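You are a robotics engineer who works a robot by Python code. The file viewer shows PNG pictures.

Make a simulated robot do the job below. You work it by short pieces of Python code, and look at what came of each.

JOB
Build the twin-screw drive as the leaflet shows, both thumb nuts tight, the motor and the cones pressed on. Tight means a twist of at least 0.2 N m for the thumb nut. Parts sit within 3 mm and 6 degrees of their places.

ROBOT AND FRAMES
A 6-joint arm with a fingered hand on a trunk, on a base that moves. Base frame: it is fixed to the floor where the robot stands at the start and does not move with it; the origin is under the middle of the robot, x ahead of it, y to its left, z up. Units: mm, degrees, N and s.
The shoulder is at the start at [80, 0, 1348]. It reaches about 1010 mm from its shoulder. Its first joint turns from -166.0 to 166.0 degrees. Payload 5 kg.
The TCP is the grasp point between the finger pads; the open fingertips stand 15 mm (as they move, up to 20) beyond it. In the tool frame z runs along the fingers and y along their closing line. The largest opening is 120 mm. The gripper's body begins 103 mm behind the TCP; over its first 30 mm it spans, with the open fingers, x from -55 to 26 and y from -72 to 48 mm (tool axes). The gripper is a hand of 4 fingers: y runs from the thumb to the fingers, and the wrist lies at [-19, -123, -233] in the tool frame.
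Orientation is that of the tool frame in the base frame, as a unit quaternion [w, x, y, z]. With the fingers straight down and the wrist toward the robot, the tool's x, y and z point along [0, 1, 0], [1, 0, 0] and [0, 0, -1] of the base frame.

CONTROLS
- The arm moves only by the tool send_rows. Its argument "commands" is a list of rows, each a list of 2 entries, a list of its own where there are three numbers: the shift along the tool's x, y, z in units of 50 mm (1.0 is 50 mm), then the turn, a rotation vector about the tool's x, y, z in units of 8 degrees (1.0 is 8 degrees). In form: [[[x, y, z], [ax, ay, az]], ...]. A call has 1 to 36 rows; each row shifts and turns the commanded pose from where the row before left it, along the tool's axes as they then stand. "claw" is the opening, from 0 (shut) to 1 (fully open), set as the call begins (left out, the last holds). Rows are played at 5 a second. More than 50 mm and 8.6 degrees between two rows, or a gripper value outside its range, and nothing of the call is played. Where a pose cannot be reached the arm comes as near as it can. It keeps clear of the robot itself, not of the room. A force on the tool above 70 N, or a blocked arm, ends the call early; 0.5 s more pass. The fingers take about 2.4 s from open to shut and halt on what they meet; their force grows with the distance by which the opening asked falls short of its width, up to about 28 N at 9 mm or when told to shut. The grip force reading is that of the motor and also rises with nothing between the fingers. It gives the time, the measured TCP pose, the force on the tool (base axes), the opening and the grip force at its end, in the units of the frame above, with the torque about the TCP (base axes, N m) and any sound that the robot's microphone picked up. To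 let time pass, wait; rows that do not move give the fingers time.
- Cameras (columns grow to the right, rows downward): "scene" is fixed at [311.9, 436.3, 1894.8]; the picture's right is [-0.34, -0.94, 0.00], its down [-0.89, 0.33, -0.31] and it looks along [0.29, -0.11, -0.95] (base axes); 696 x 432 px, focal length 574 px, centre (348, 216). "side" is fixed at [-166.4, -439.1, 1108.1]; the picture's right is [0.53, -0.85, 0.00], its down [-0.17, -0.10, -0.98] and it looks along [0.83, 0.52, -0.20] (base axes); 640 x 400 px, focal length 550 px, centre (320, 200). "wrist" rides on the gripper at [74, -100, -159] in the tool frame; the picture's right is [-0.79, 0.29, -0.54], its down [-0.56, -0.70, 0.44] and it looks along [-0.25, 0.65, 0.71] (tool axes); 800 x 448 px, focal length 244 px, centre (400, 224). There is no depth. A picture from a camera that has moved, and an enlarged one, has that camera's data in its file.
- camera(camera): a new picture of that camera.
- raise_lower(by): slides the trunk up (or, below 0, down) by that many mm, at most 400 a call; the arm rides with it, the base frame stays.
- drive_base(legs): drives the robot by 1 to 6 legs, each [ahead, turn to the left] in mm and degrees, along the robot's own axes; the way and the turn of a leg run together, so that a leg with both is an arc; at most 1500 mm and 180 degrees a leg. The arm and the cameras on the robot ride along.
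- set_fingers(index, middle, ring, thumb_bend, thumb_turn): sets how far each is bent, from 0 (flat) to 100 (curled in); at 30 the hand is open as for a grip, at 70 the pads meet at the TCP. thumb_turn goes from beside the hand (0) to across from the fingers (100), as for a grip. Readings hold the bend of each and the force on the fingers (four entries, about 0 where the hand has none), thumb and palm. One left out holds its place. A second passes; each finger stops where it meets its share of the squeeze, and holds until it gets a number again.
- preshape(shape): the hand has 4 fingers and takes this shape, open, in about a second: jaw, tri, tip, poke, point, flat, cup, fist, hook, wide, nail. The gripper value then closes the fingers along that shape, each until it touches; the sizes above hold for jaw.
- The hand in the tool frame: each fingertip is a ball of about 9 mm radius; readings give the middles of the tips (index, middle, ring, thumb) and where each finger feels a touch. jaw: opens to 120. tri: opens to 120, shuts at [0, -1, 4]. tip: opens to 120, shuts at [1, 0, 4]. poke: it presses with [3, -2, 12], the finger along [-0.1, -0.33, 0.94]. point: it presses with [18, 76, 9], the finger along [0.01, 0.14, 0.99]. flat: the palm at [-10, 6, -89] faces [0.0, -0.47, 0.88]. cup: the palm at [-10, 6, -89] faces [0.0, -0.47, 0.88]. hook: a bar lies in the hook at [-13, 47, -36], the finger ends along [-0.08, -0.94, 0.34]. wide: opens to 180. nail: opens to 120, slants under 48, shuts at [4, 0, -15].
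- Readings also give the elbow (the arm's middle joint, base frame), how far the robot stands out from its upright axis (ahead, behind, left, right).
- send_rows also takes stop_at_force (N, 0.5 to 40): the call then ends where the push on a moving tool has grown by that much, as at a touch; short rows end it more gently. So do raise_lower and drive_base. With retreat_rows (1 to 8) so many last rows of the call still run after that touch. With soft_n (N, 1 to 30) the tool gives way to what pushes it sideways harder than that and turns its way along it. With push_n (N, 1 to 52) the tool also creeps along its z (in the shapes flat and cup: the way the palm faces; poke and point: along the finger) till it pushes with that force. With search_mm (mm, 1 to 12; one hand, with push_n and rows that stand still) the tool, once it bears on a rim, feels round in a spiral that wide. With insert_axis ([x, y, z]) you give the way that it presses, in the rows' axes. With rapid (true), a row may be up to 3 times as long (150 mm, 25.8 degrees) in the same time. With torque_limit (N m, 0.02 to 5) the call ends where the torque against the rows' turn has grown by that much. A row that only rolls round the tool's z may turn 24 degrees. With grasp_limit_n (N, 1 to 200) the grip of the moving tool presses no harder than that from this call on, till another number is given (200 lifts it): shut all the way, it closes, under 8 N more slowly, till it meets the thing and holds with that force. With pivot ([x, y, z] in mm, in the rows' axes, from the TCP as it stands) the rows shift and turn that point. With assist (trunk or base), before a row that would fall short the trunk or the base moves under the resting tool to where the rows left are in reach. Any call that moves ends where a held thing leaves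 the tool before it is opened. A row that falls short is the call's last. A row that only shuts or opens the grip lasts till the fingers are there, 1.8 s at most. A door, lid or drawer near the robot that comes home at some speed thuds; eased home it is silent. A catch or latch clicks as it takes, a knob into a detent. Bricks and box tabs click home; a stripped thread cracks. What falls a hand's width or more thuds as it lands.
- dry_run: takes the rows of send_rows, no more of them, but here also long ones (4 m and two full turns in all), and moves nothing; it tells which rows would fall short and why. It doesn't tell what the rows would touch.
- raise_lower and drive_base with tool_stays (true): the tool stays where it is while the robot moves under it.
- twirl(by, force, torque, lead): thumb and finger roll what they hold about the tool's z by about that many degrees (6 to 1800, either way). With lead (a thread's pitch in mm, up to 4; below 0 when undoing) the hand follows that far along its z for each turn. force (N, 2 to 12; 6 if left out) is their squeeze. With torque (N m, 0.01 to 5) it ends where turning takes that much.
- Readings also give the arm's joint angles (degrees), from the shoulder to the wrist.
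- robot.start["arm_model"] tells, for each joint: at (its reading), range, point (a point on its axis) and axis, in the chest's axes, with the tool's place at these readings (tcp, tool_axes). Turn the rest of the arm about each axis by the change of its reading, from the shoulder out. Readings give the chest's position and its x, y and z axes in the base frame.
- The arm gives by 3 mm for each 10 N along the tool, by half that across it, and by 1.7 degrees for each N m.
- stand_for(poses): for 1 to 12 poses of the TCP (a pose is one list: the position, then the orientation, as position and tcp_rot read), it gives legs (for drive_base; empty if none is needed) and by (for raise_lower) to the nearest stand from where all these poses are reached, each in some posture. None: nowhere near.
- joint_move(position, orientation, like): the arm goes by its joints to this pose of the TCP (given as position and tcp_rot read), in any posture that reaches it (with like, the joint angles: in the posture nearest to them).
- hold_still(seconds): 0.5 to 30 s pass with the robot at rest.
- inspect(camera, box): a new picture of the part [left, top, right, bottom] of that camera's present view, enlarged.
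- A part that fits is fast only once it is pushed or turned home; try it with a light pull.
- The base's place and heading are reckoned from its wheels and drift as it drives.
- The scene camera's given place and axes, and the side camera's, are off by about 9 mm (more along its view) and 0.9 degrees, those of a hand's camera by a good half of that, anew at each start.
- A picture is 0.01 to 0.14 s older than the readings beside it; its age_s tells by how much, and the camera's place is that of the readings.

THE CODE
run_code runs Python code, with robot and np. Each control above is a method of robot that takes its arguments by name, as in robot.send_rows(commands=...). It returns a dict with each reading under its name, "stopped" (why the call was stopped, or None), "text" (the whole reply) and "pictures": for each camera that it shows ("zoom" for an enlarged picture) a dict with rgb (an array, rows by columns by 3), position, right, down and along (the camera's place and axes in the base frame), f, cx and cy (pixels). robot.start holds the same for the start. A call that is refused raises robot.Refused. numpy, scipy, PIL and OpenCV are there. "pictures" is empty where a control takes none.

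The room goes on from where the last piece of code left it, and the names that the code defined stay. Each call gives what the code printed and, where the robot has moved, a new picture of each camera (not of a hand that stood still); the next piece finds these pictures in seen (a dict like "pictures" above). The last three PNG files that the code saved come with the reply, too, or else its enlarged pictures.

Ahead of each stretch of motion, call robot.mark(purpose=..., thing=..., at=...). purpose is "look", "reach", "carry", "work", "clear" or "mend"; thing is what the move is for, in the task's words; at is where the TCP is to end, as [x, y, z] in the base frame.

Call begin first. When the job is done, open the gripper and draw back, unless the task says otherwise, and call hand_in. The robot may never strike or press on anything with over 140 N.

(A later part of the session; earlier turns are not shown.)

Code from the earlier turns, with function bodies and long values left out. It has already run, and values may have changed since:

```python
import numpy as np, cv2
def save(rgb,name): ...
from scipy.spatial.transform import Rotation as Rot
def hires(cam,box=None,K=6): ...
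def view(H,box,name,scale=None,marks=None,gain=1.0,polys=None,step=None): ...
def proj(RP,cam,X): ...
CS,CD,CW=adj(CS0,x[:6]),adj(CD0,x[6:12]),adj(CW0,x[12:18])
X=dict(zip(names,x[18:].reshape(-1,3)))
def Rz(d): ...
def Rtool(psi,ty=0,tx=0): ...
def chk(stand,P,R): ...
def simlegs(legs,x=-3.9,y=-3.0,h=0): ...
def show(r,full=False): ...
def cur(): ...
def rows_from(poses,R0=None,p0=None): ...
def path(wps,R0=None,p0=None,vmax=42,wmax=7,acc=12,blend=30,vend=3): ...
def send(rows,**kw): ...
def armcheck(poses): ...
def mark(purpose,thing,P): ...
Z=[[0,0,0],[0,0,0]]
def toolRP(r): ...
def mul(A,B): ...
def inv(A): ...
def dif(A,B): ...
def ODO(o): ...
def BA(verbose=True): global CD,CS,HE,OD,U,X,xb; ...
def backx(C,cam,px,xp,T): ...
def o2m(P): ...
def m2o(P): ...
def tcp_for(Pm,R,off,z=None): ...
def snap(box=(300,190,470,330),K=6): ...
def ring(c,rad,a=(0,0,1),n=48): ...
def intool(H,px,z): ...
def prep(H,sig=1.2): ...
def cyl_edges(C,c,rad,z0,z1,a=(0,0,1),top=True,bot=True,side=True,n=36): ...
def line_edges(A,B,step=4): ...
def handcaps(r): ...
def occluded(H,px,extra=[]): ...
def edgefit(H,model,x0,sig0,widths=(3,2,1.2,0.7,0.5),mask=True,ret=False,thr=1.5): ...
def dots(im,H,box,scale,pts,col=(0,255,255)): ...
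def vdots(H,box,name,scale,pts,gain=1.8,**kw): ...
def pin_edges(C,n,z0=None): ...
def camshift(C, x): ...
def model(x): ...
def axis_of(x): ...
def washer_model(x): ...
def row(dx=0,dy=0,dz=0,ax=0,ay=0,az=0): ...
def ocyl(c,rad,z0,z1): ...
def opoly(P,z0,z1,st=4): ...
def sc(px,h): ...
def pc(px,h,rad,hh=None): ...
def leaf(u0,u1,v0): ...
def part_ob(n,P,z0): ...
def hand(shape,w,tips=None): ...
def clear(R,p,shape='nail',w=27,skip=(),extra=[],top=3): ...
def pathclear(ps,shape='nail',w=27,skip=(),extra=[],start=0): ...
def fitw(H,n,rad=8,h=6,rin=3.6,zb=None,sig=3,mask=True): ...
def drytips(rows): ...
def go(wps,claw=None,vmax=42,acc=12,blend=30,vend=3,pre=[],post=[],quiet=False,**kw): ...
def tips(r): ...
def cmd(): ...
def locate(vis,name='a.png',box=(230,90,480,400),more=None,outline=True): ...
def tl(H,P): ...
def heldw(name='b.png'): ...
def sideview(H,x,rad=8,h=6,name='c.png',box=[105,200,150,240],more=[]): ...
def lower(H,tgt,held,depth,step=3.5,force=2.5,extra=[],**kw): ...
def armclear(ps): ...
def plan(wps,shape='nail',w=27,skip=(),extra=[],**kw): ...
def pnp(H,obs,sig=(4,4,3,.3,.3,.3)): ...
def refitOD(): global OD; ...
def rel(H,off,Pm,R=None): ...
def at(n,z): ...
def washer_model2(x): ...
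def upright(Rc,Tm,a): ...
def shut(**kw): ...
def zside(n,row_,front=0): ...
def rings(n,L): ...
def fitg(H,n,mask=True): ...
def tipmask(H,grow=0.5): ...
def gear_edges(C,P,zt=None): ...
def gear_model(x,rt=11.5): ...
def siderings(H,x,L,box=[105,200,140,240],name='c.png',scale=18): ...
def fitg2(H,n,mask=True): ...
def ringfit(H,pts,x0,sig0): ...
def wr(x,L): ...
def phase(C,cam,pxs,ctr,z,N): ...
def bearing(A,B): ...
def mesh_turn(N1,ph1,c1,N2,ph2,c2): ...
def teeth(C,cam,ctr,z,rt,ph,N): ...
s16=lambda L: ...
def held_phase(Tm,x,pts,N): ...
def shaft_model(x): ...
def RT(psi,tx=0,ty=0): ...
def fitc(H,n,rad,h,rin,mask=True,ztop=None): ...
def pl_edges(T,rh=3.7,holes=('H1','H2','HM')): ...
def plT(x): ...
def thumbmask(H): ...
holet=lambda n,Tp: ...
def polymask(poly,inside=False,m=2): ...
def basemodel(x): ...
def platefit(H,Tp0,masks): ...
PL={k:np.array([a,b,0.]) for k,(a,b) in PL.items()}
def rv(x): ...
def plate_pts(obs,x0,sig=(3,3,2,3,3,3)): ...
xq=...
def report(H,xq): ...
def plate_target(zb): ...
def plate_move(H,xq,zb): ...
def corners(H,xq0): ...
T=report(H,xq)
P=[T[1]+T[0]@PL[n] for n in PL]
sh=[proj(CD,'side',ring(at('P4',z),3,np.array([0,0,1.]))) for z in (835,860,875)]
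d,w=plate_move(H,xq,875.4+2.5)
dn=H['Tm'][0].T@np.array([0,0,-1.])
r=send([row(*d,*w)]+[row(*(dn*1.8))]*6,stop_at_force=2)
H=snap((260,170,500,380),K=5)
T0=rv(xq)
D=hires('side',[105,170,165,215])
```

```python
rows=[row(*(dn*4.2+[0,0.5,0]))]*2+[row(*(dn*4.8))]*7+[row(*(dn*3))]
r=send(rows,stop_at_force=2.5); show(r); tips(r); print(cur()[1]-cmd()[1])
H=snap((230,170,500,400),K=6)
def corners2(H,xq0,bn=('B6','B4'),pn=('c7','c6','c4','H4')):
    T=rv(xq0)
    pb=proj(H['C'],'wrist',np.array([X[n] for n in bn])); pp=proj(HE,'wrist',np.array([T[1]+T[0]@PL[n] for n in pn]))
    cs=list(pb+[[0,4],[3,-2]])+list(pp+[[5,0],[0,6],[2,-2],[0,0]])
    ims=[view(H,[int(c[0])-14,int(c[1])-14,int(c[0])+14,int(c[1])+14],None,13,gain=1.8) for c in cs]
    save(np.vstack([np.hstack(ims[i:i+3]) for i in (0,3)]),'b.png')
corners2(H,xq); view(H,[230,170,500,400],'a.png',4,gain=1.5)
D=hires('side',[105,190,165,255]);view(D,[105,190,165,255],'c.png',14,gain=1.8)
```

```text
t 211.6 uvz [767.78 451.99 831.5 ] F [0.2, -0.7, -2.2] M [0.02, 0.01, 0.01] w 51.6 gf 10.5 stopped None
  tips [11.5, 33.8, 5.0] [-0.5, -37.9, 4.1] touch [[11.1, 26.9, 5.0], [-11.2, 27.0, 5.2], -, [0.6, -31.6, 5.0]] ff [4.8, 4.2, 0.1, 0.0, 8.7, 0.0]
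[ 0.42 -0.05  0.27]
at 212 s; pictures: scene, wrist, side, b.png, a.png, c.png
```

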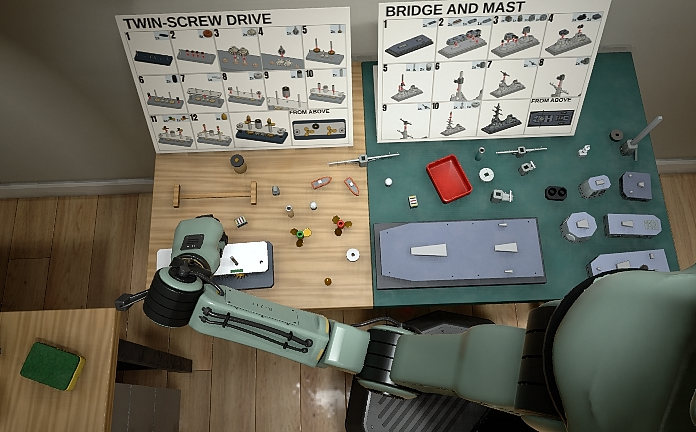

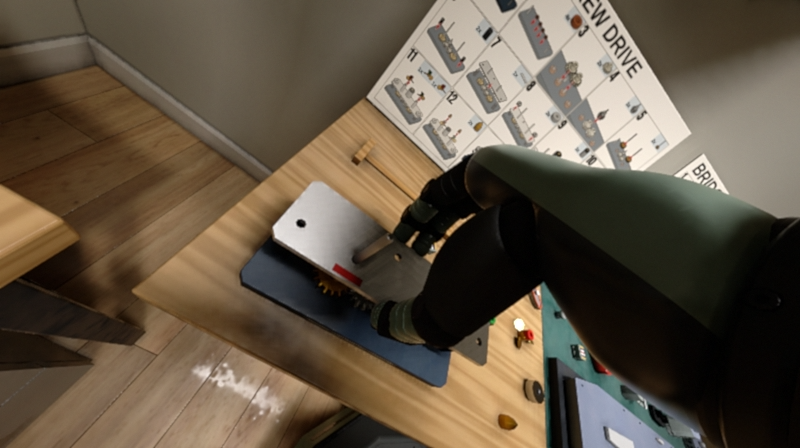

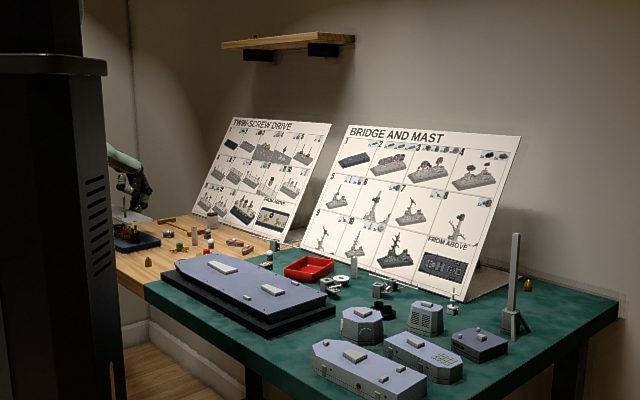

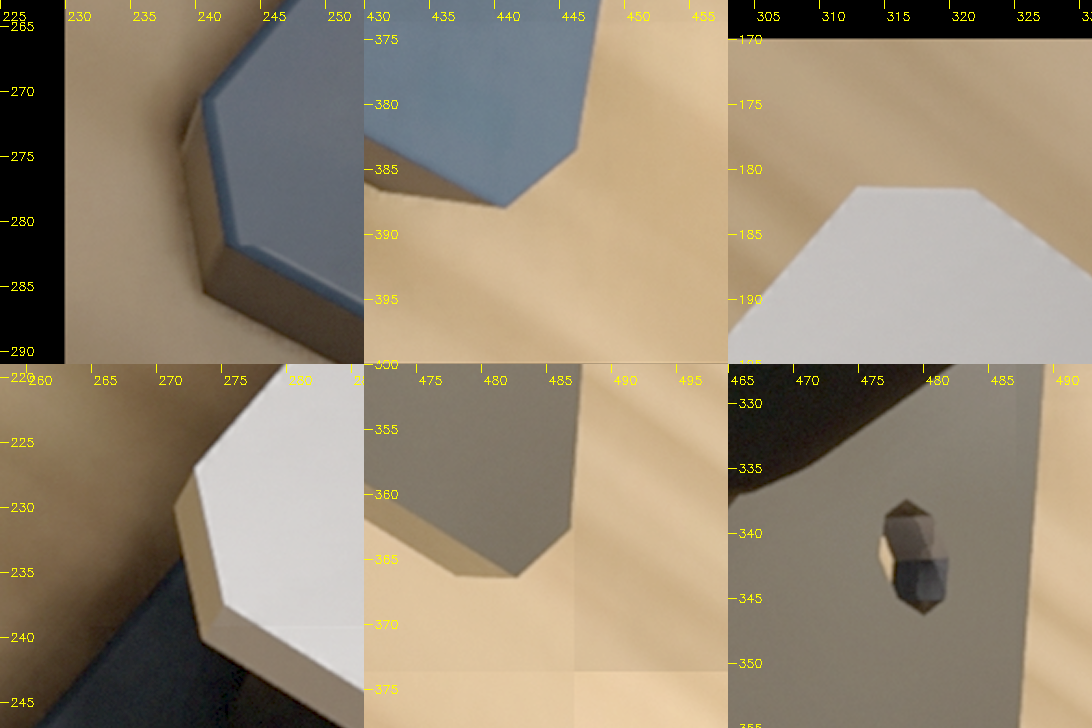

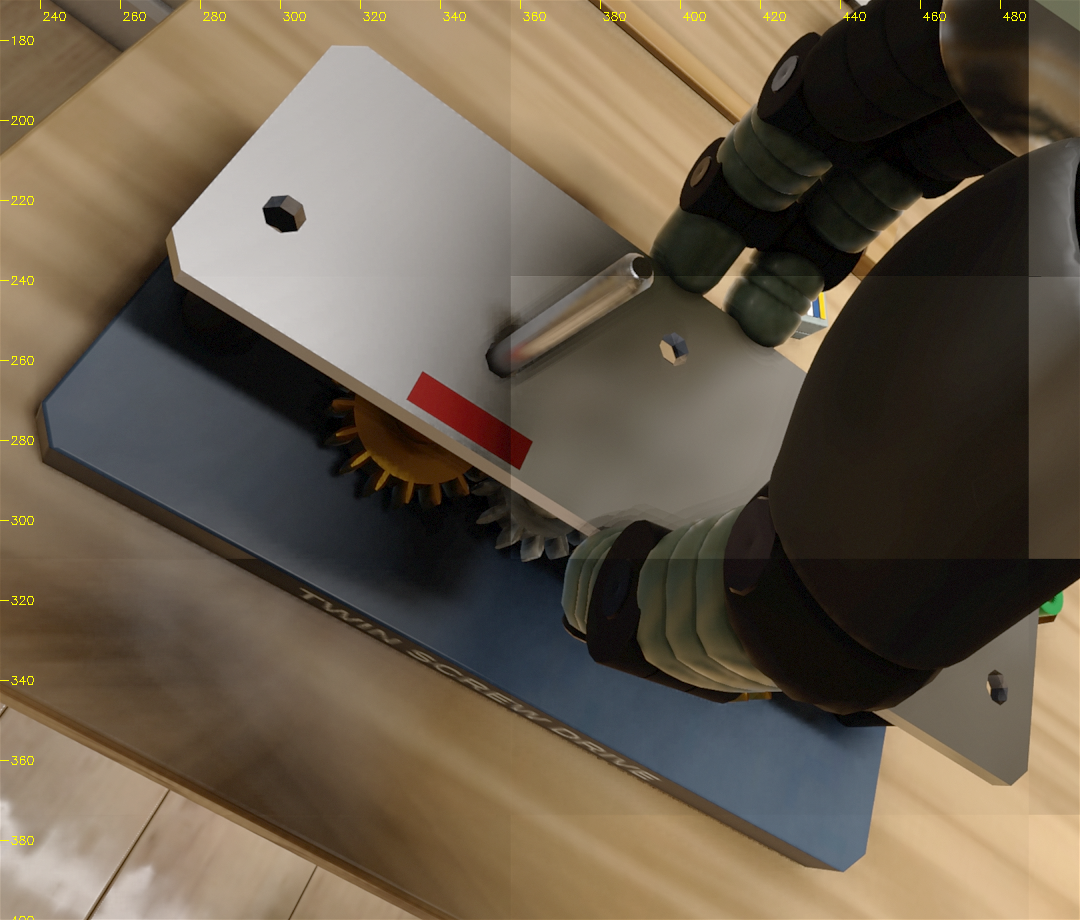

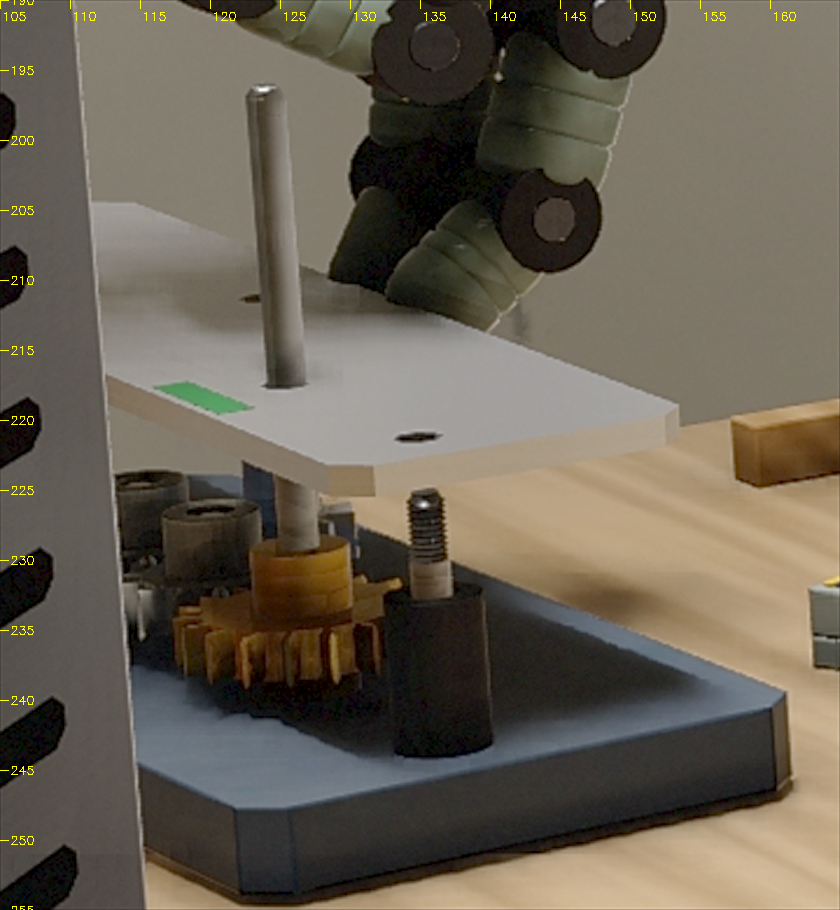

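```python
H=pnp(H,{'B6':(240.6,270.3),'B5':(242.6,281.8),'B4':(441.0,388.0),'B3':(446.4,383.4)}); H['cmd']=cmd()
print('true-cmd',dif(mul(OD,H['cmd']),H['Tm']))
xq=plate_pts({'c7':(312.9,181.3),'c0':(322.0,181.6),'c6':(273.0,226.9),'c5':(275.3,237.5),'c4':(482.8,366.3),'c3':(486.9,362.5),'H1':(300.8,223.2),'H4':(479.3,341.7),'HM':(398.4,256.9)},xq)
T=report(H,xq); print(plate_move(H,xq,820))
print(proj(CD,'side',T[1]+T[0]@PL['H4']), proj(CD,'side',at('postR',826)), proj(CD,'side',X['postR']))
```

```text
pnp [-1.13 -0.52 -1.07 -0.05  0.03  0.36] [-0.5  0.2  0.5 -0.2  0.1 -0.1 -0.   0.1]
true-cmd [-0.98 -0.35  1.48  0.11 -0.04 -0.35]
  plate [-7.2  -2.34  3.64 -1.54  2.93  0.08] sd [0.06 0.17 0.22 0.42 0.23 0.12] [ 0.   0.1 -0.1 -0.1 -0.   0.1 -0.1 -0.2 -0.1  0.   0.   0.   0.2  0.2  0.1 -0.1  0.1  0.1]
H1 hole - pin (u,v) [-0.14  0.47] z bottom 822.4
H2 hole - pin (u,v) [-0.11  0.23] z bottom 822.0
HM hole - pin (u,v) [-0.17  0.33] z bottom 821.7
H3 hole - pin (u,v) [-0.14  0.11] z bottom 821.1
H4 hole - pin (u,v) [-0.04  0.07] z bottom 820.7
normal [-0.   -0.01  1.  ]
(array([ 0.29, -0.19,  1.6 ]), array([-0.03, -0.56, -0.11]))
[135.18 221.41] [135.11 221.26] [135.39 225.19]
at 212 s; pictures: scene, wrist, side
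```

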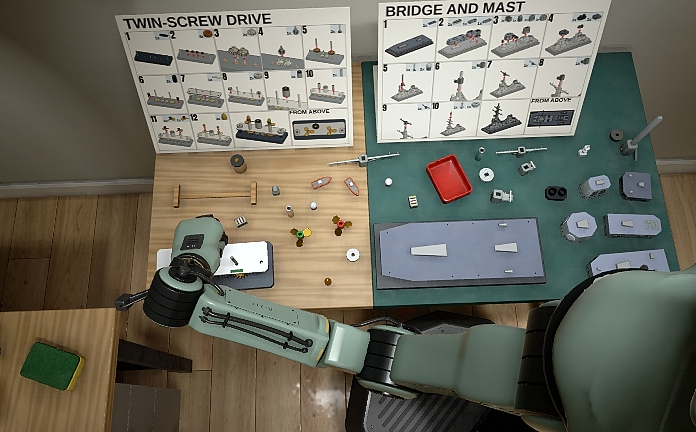

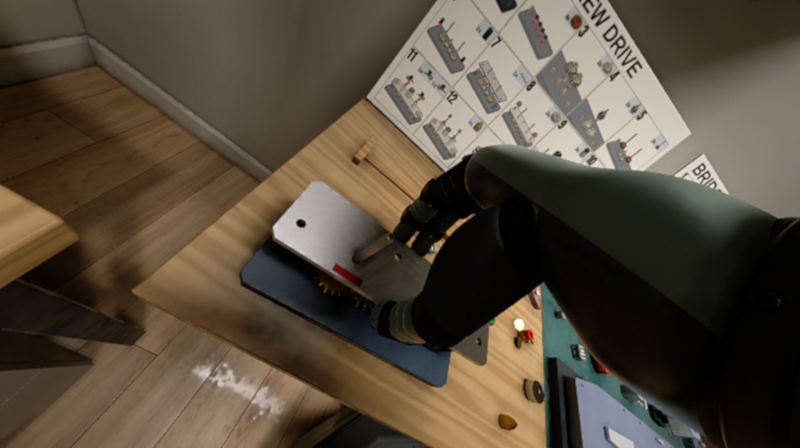

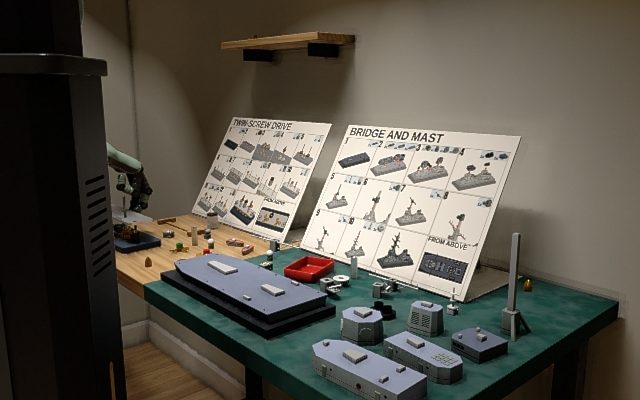

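```python
dn=H['Tm'][0].T@np.array([0,0,-1.])
r=send([row(*(dn*1.6+[0.15,0,0]),0,-0.5,0)]+[row(*(dn*1.8))]*5,stop_at_force=2); show(r); tips(r); print(cur()[1]-cmd()[1])
H=snap((260,170,500,380),K=5); T0=rv(xq)
view(H,[260,170,500,380],'a.png',4.5,gain=1.5,marks=proj(HE,'wrist',np.array([T0[1]+T0[0]@PL[n] for n in PL if n[0]=='c'])))
D=hires('side',[105,190,165,255]);view(D,[105,190,165,255],'c.png',12,gain=1.8)
```

```text
t 213.1 uvz [767.76 451.27 821.2 ] F [0.9, 0.1, -0.6] M [-0.02, -0.01, -0.01] w 52.4 gf 10.1 stopped None
  tips [11.3, 33.9, 4.2] [0.0, -38.0, 2.8] touch [[11.3, 26.8, 5.3], [-12.0, 26.7, 4.8], -, [1.3, -30.2, 5.8]] ff [4.3, 5.3, 0.0, 0.1, 9.0, 0.0]
[-0.58 -0.62  0.24]
at 213 s; pictures: scene, wrist, side, a.png, c.png
```

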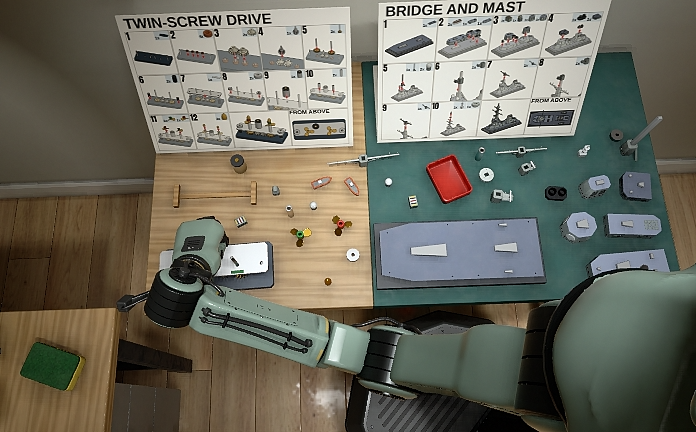

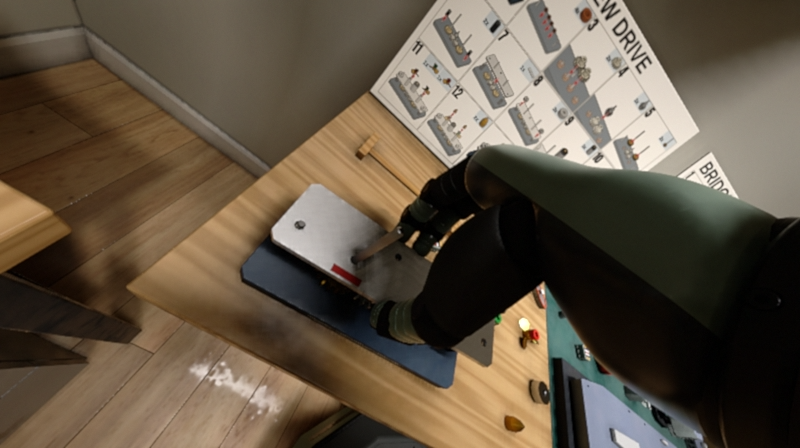

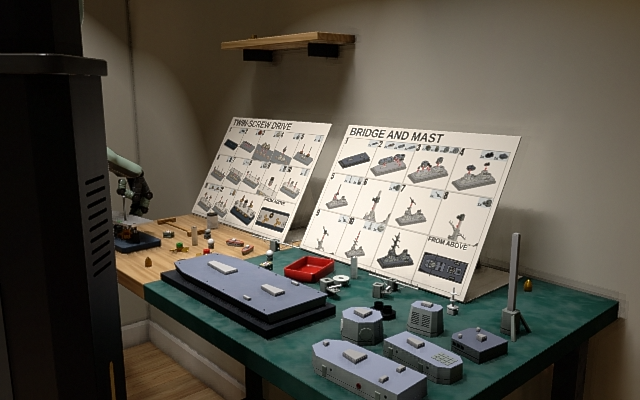

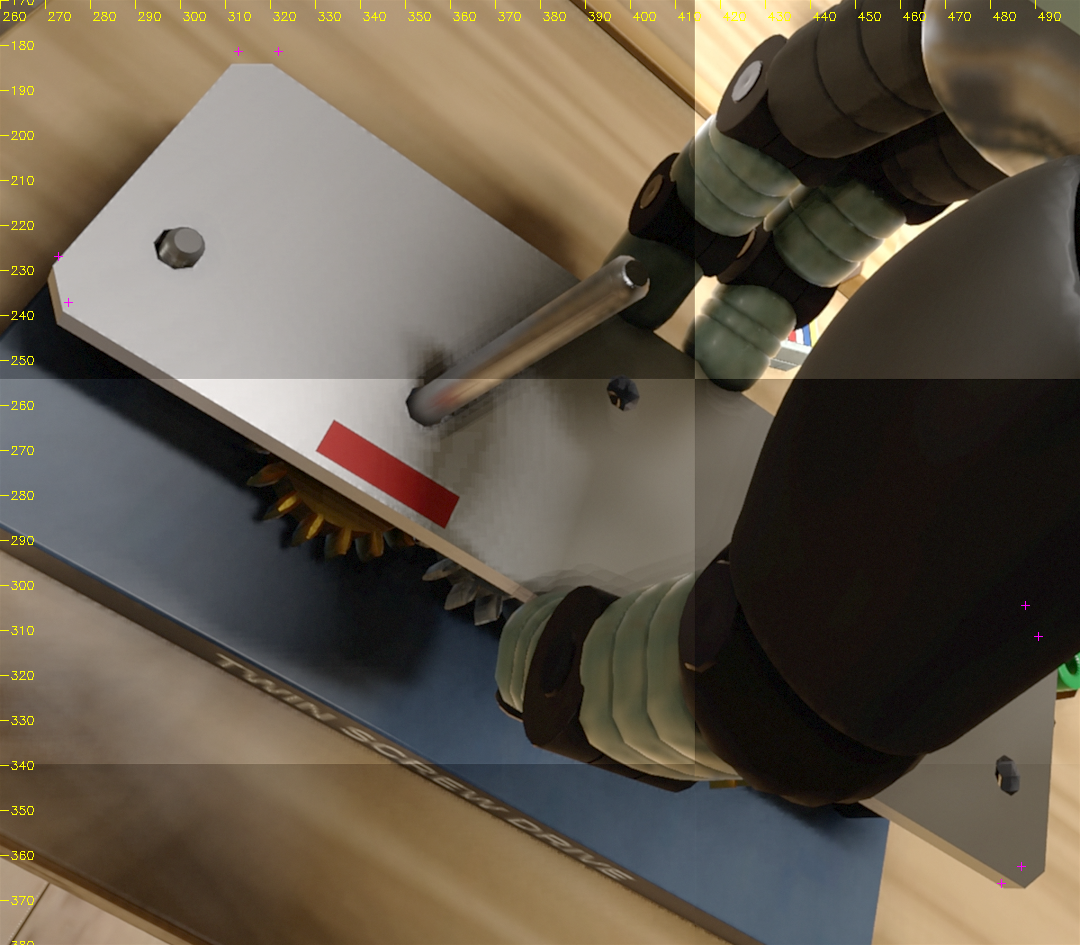

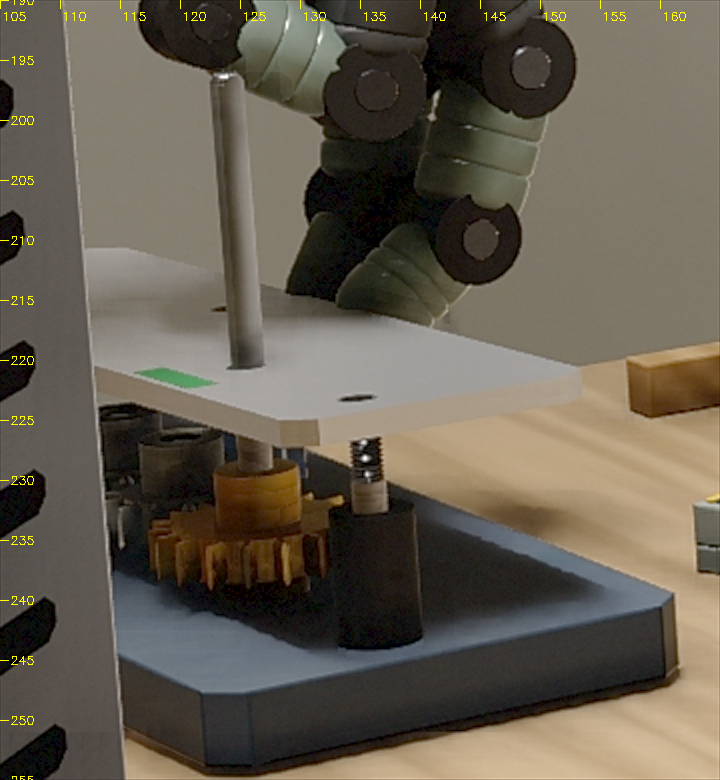

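```python
r=send([row(0,0.5,0,0,0,-0.3)]*2+[Z]); show(r); tips(r); print(cur()[1]-cmd()[1])
D=hires('side',[105,190,165,255]);view(D,[105,190,165,255],'c.png',12,gain=1.8)
H=snap((260,170,500,380),K=5)
view(H,[260,170,500,380],'a.png',4.5,gain=1.5,marks=proj(HE,'wrist',np.array([T0[1]+T0[0]@PL[n] for n in PL if n[0]=='c'])))
```

```text
t 213.8 uvz [768.51 451.98 820.5 ] F [-0.5, -0.1, -2.5] M [0.0, 0.01, -0.02] w 52.4 gf 9.6 stopped None
  tips [11.3, 33.9, 4.2] [0.0, -38.0, 2.8] touch [[10.4, 26.9, 4.7], [-12.0, 26.6, 4.9], -, [1.1, -30.5, 4.7]] ff [4.5, 4.4, 0.0, 0.0, 9.0, 0.1]
[-0.32  0.42 -0.21]
at 214 s; pictures: scene, wrist, side, c.png, a.png
```

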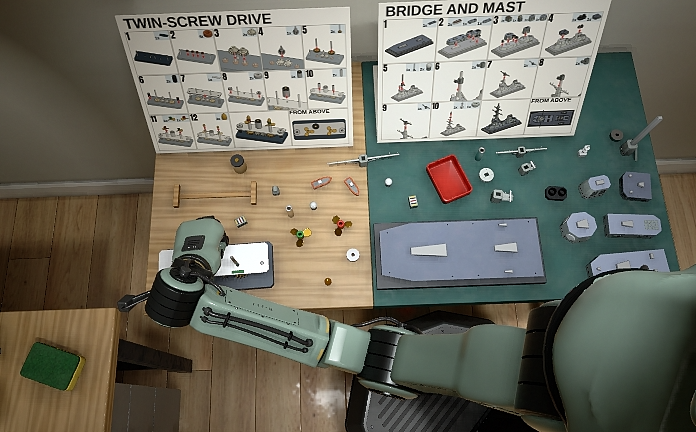

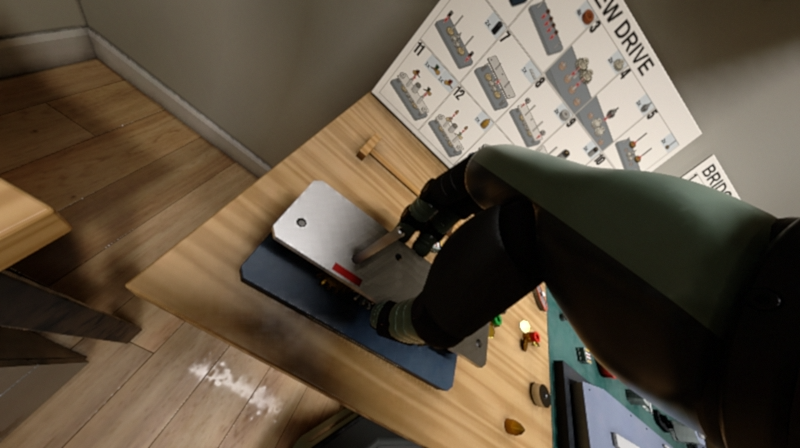

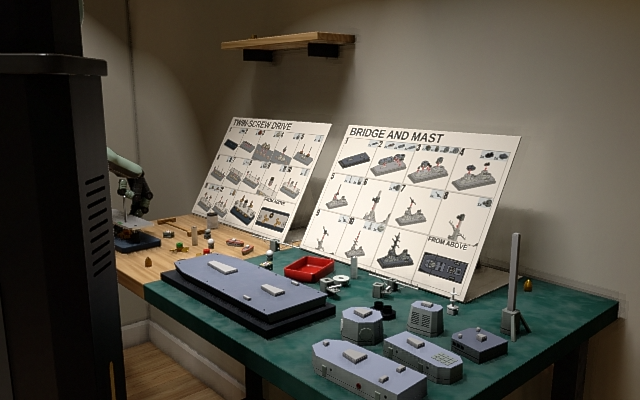

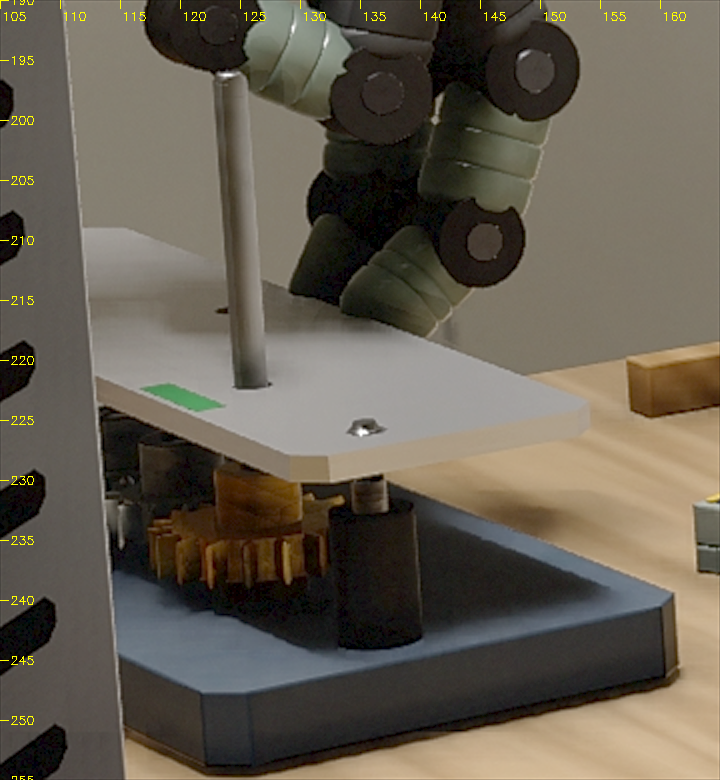

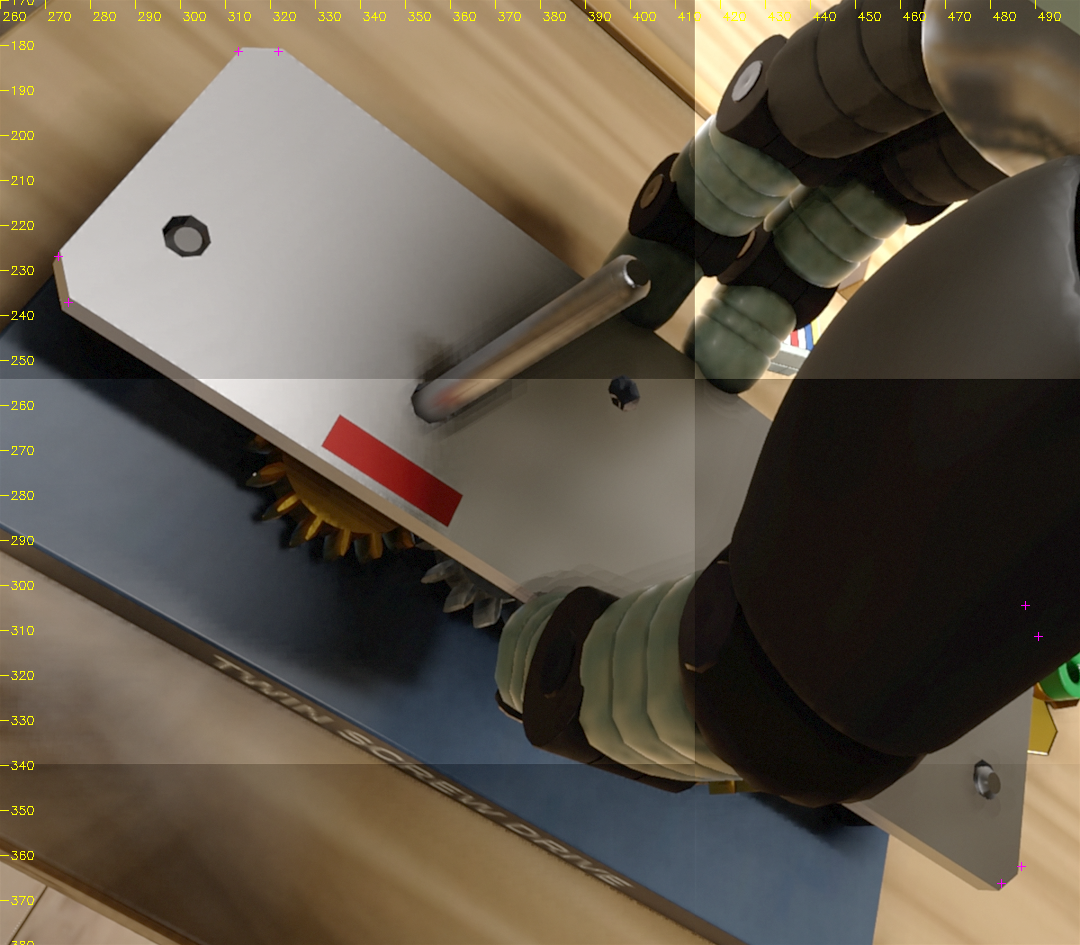

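```python
r=send([row(*(dn*1.8))]*7,stop_at_force=3.5); show(r); tips(r); print(cur()[1]-cmd()[1])
D=hires('side',[105,190,165,255]);view(D,[105,190,165,255],'c.png',12,gain=1.8)
H=snap((260,170,500,380),K=5)
view(H,[260,170,500,380],'a.png',4.5,gain=1.5,marks=proj(HE,'wrist',np.array([T0[1]+T0[0]@PL[n] for n in PL if n[0]=='c'])))
```

```text
t 215.5 uvz [767.95 452.88 814.9 ] F [-0.3, -0.4, 0.8] M [0.03, 0.02, 0.02] w 52.7 gf 10.0 stopped stopped in row 6: the force on the tool changed by as much as was asked; the commanded pose now lies on the row's line, as far along as the tool got
  tips [11.3, 33.9, 4.2] [0.0, -38.0, 2.8] touch [[11.0, 27.0, 4.7], [-12.2, 26.9, 5.5], -, [0.9, -31.4, 5.1]] ff [4.7, 4.8, 0.1, 0.0, 9.4, 0.0]
[ 0.63 -0.63  0.44]
at 215 s; pictures: scene, wrist, side, c.png, a.png
```

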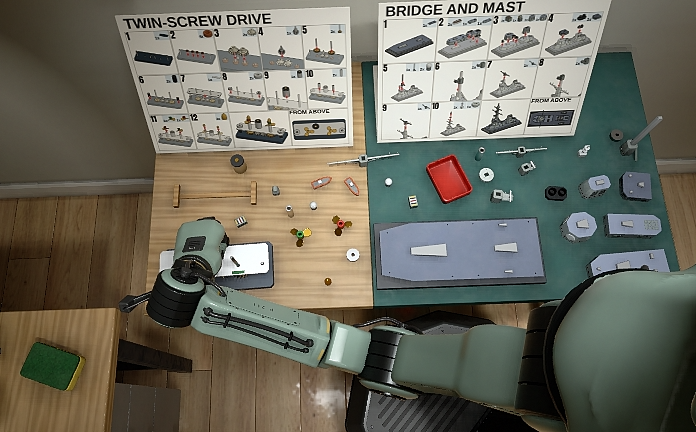

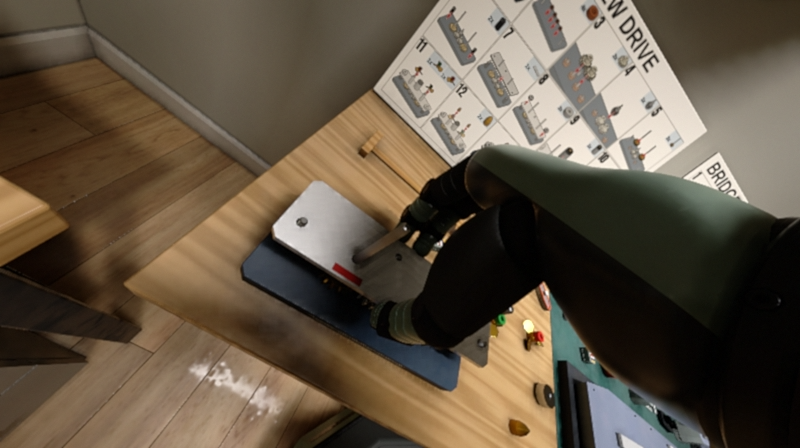

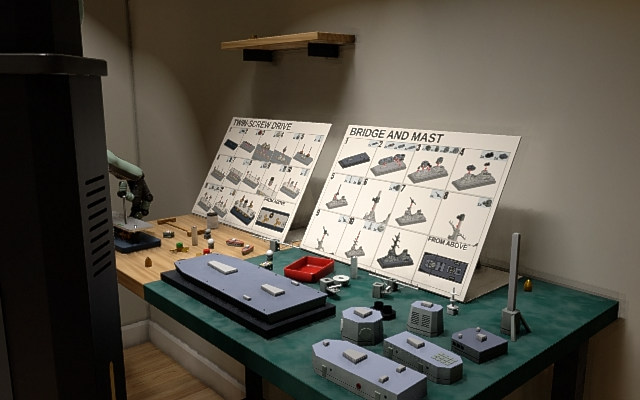

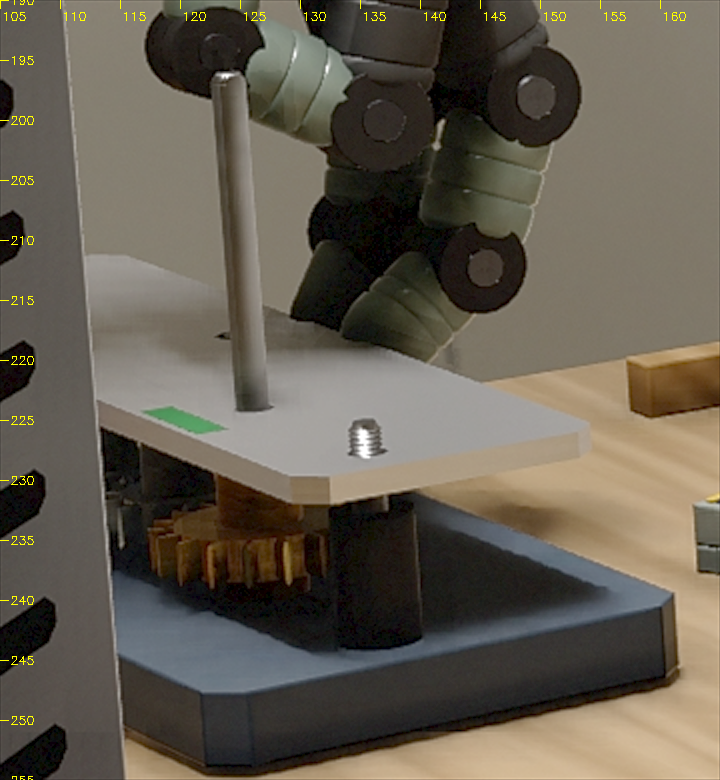

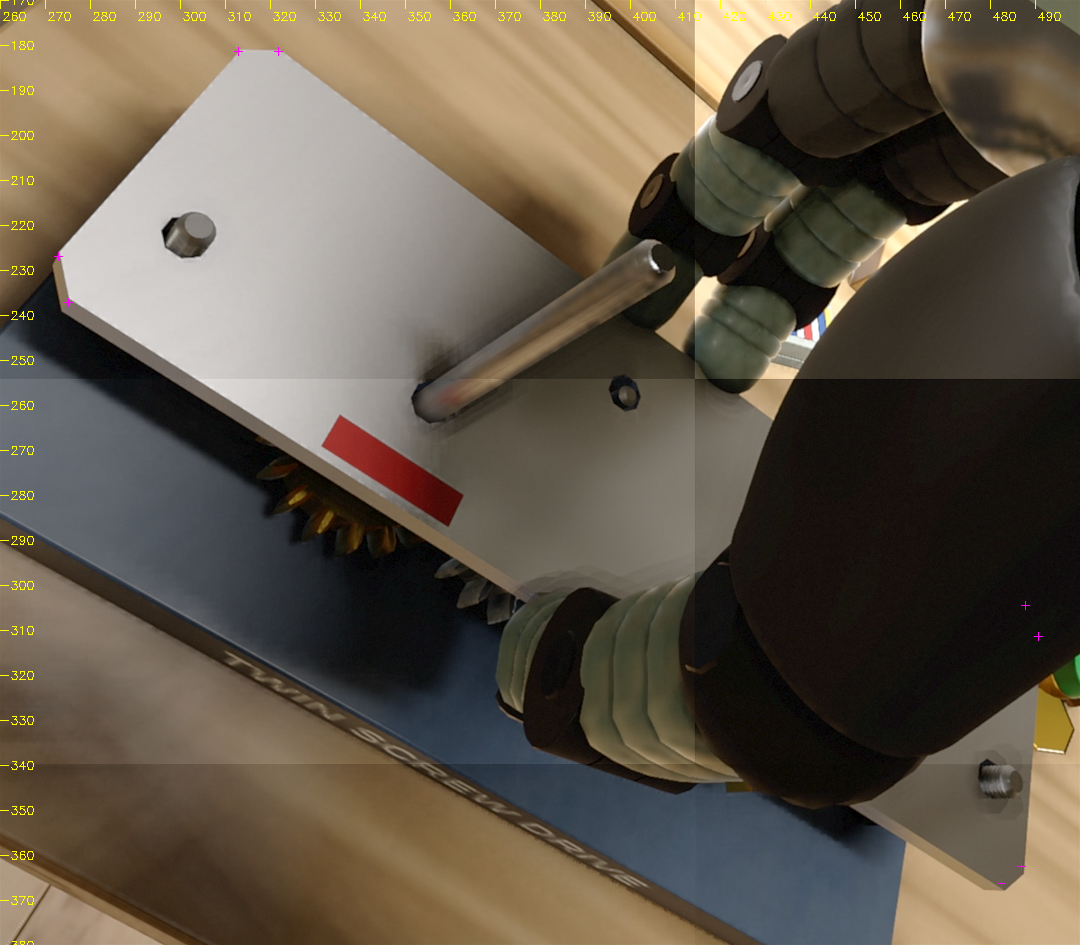

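```python
H=snap((230,170,500,400),K=6)
ims=[view(H,[c[0]-12,c[1]-12,c[0]+12,c[1]+12],None,15,gain=1.8) for c in [(302,222),(356,259),(399,257),(482,343),(406,227),(484,362),(244,274),(458,384),(276,231)]]
save(np.vstack([np.hstack(ims[i:i+3]) for i in (0,3,6)]),'a.png')
D=hires('side',[120,215,150,245]);view(D,[120,215,150,245],'c.png',28,gain=2.2)
```

```text
at 215 s; pictures: a.png, c.png
```

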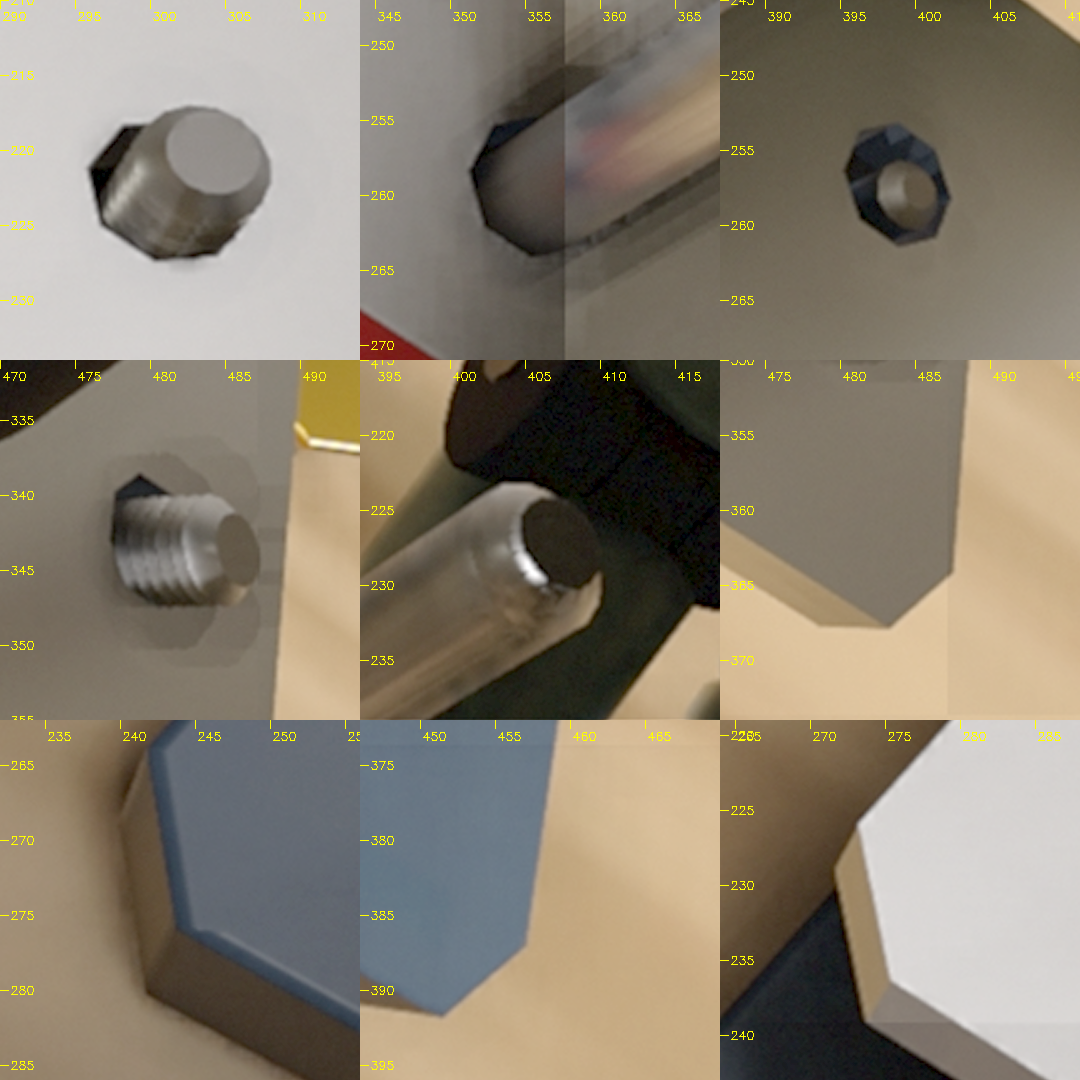

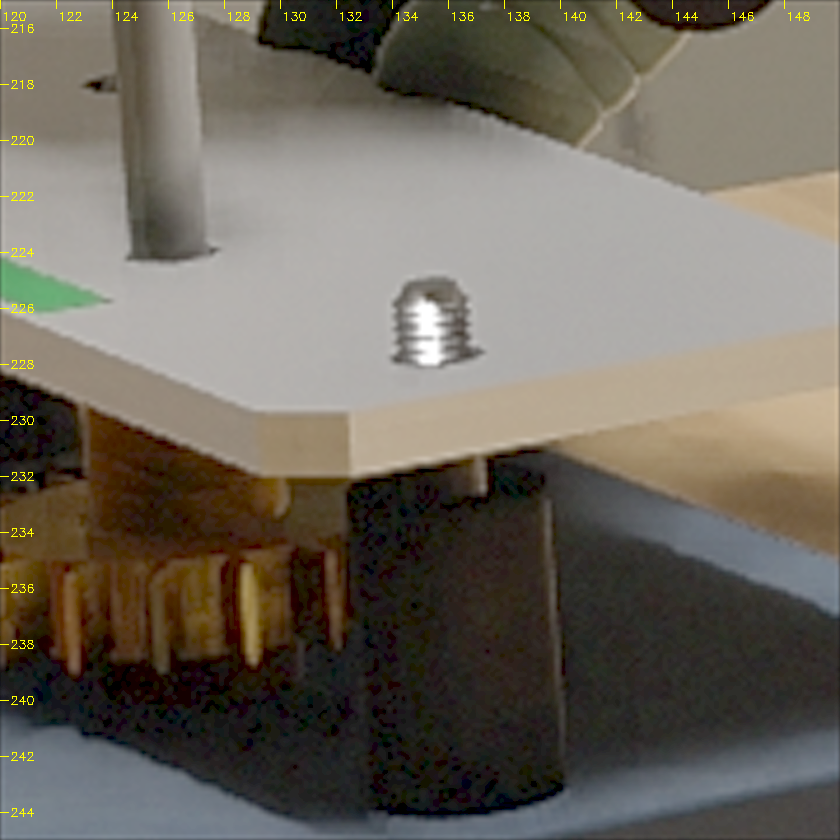

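```python
r=send([row(-0.6,-0.9,0,0,-0.5,0.1)]+[row(*(dn*1.5))]*5,stop_at_force=3.0); show(r); tips(r); print(cur()[1]-cmd()[1])
D=hires('side',[112,210,152,250]);view(D,[112,210,152,250],'c.png',20,gain=2.2)
H=snap((260,170,500,380),K=5)
view(H,[260,170,500,380],'a.png',4.5,gain=1.5,marks=proj(HE,'wrist',np.array([T0[1]+T0[0]@PL[n] for n in PL if n[0]=='c'])))
```

```text
t 216.6 uvz [766.23 452.06 816.1 ] F [1.2, -0.8, 2.9] M [-0.01, 0.08, -0.04] w 46.4 gf 10.4 stopped stopped in row 3: the force on the tool changed by as much as was asked; the commanded pose now lies on the row's line, as far along as the tool got
  tips [10.2, 31.4, 4.3] [-1.1, -31.0, 3.0] touch [[12.0, 25.3, 4.6], [-12.4, 25.0, 6.3], -, [-5.0, -30.5, 12.9]] ff [2.9, 2.8, 0.0, 0.1, 5.7, 0.0]
[ 0.48 -1.91  1.69]
at 217 s; pictures: scene, wrist, side, c.png, a.png
```

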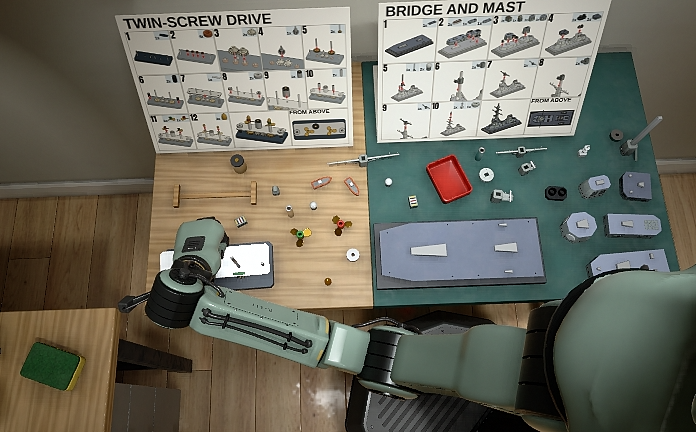

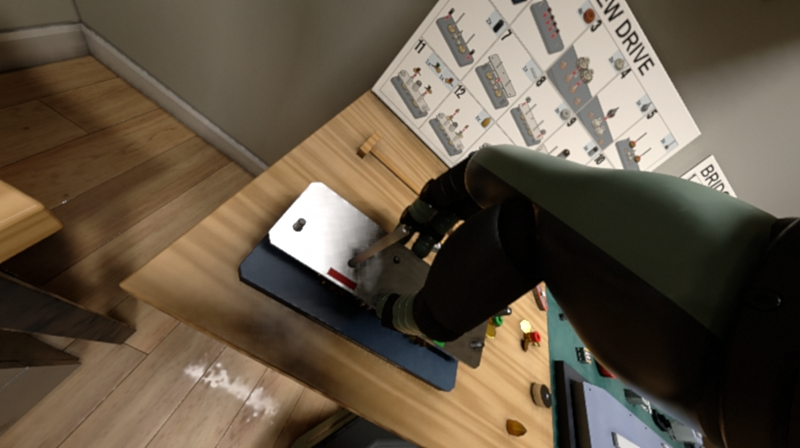

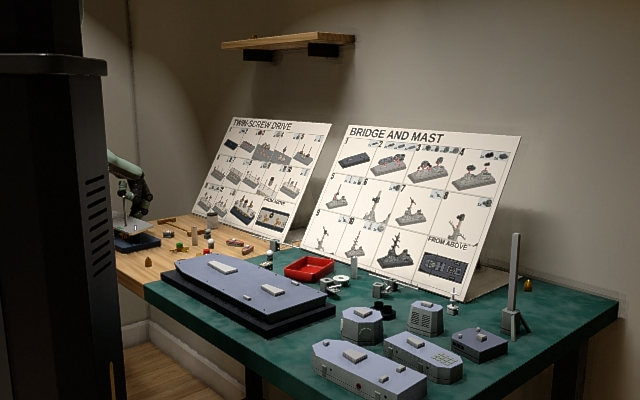

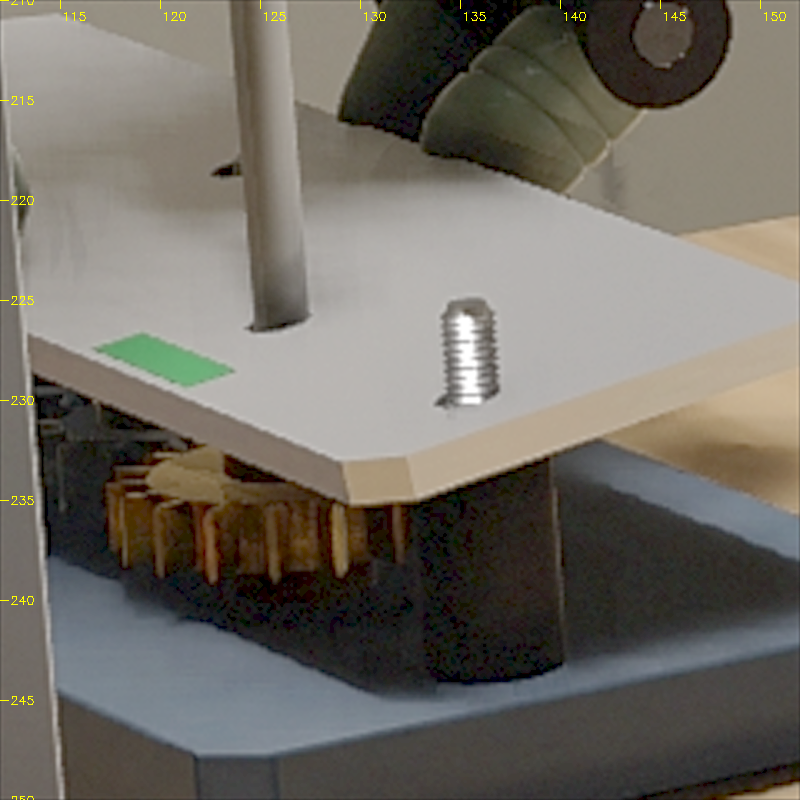

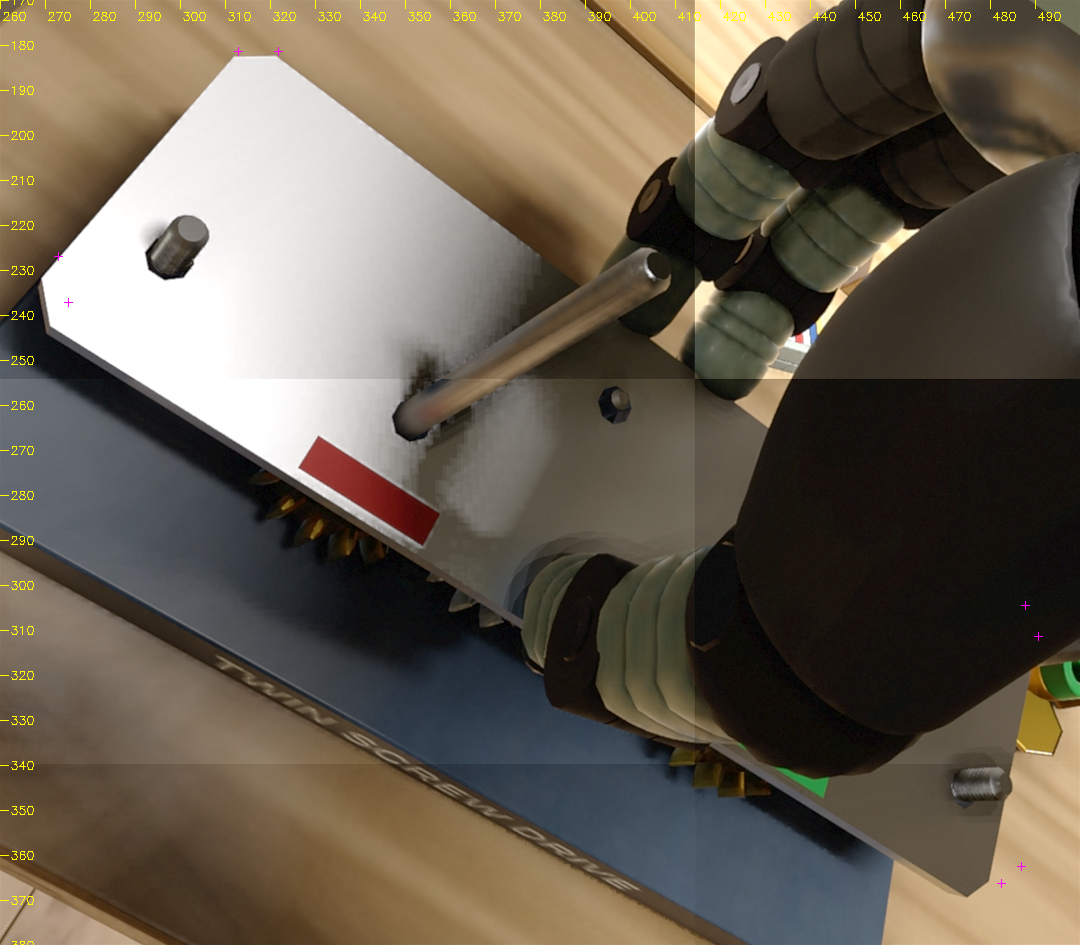

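```python
mark('clear','plate',cur()[1]+[0,0,80])
r=send([Z],claw=72/120); show(r); tips(r)
D=hires('side',[112,210,162,250]);view(D,[112,210,162,250],'c.png',20,gain=2.2)
H=snap((260,170,500,380),K=5)
view(H,[260,170,500,380],'a.png',4.5,gain=1.5)
```

```text
t 218.6 uvz [766.36 451.81 816.1 ] F [-0.5, 1.0, 0.0] M [-0.02, 0.01, -0.04] w 70.8 gf 0.1 stopped None
  tips [11.4, 44.7, 4.8] [0.4, -46.4, 2.9] touch None ff [0.1, 0.0, 0.1, 0.0, 0.1, 0.0]
at 219 s; pictures: scene, wrist, side, c.png, a.png
```

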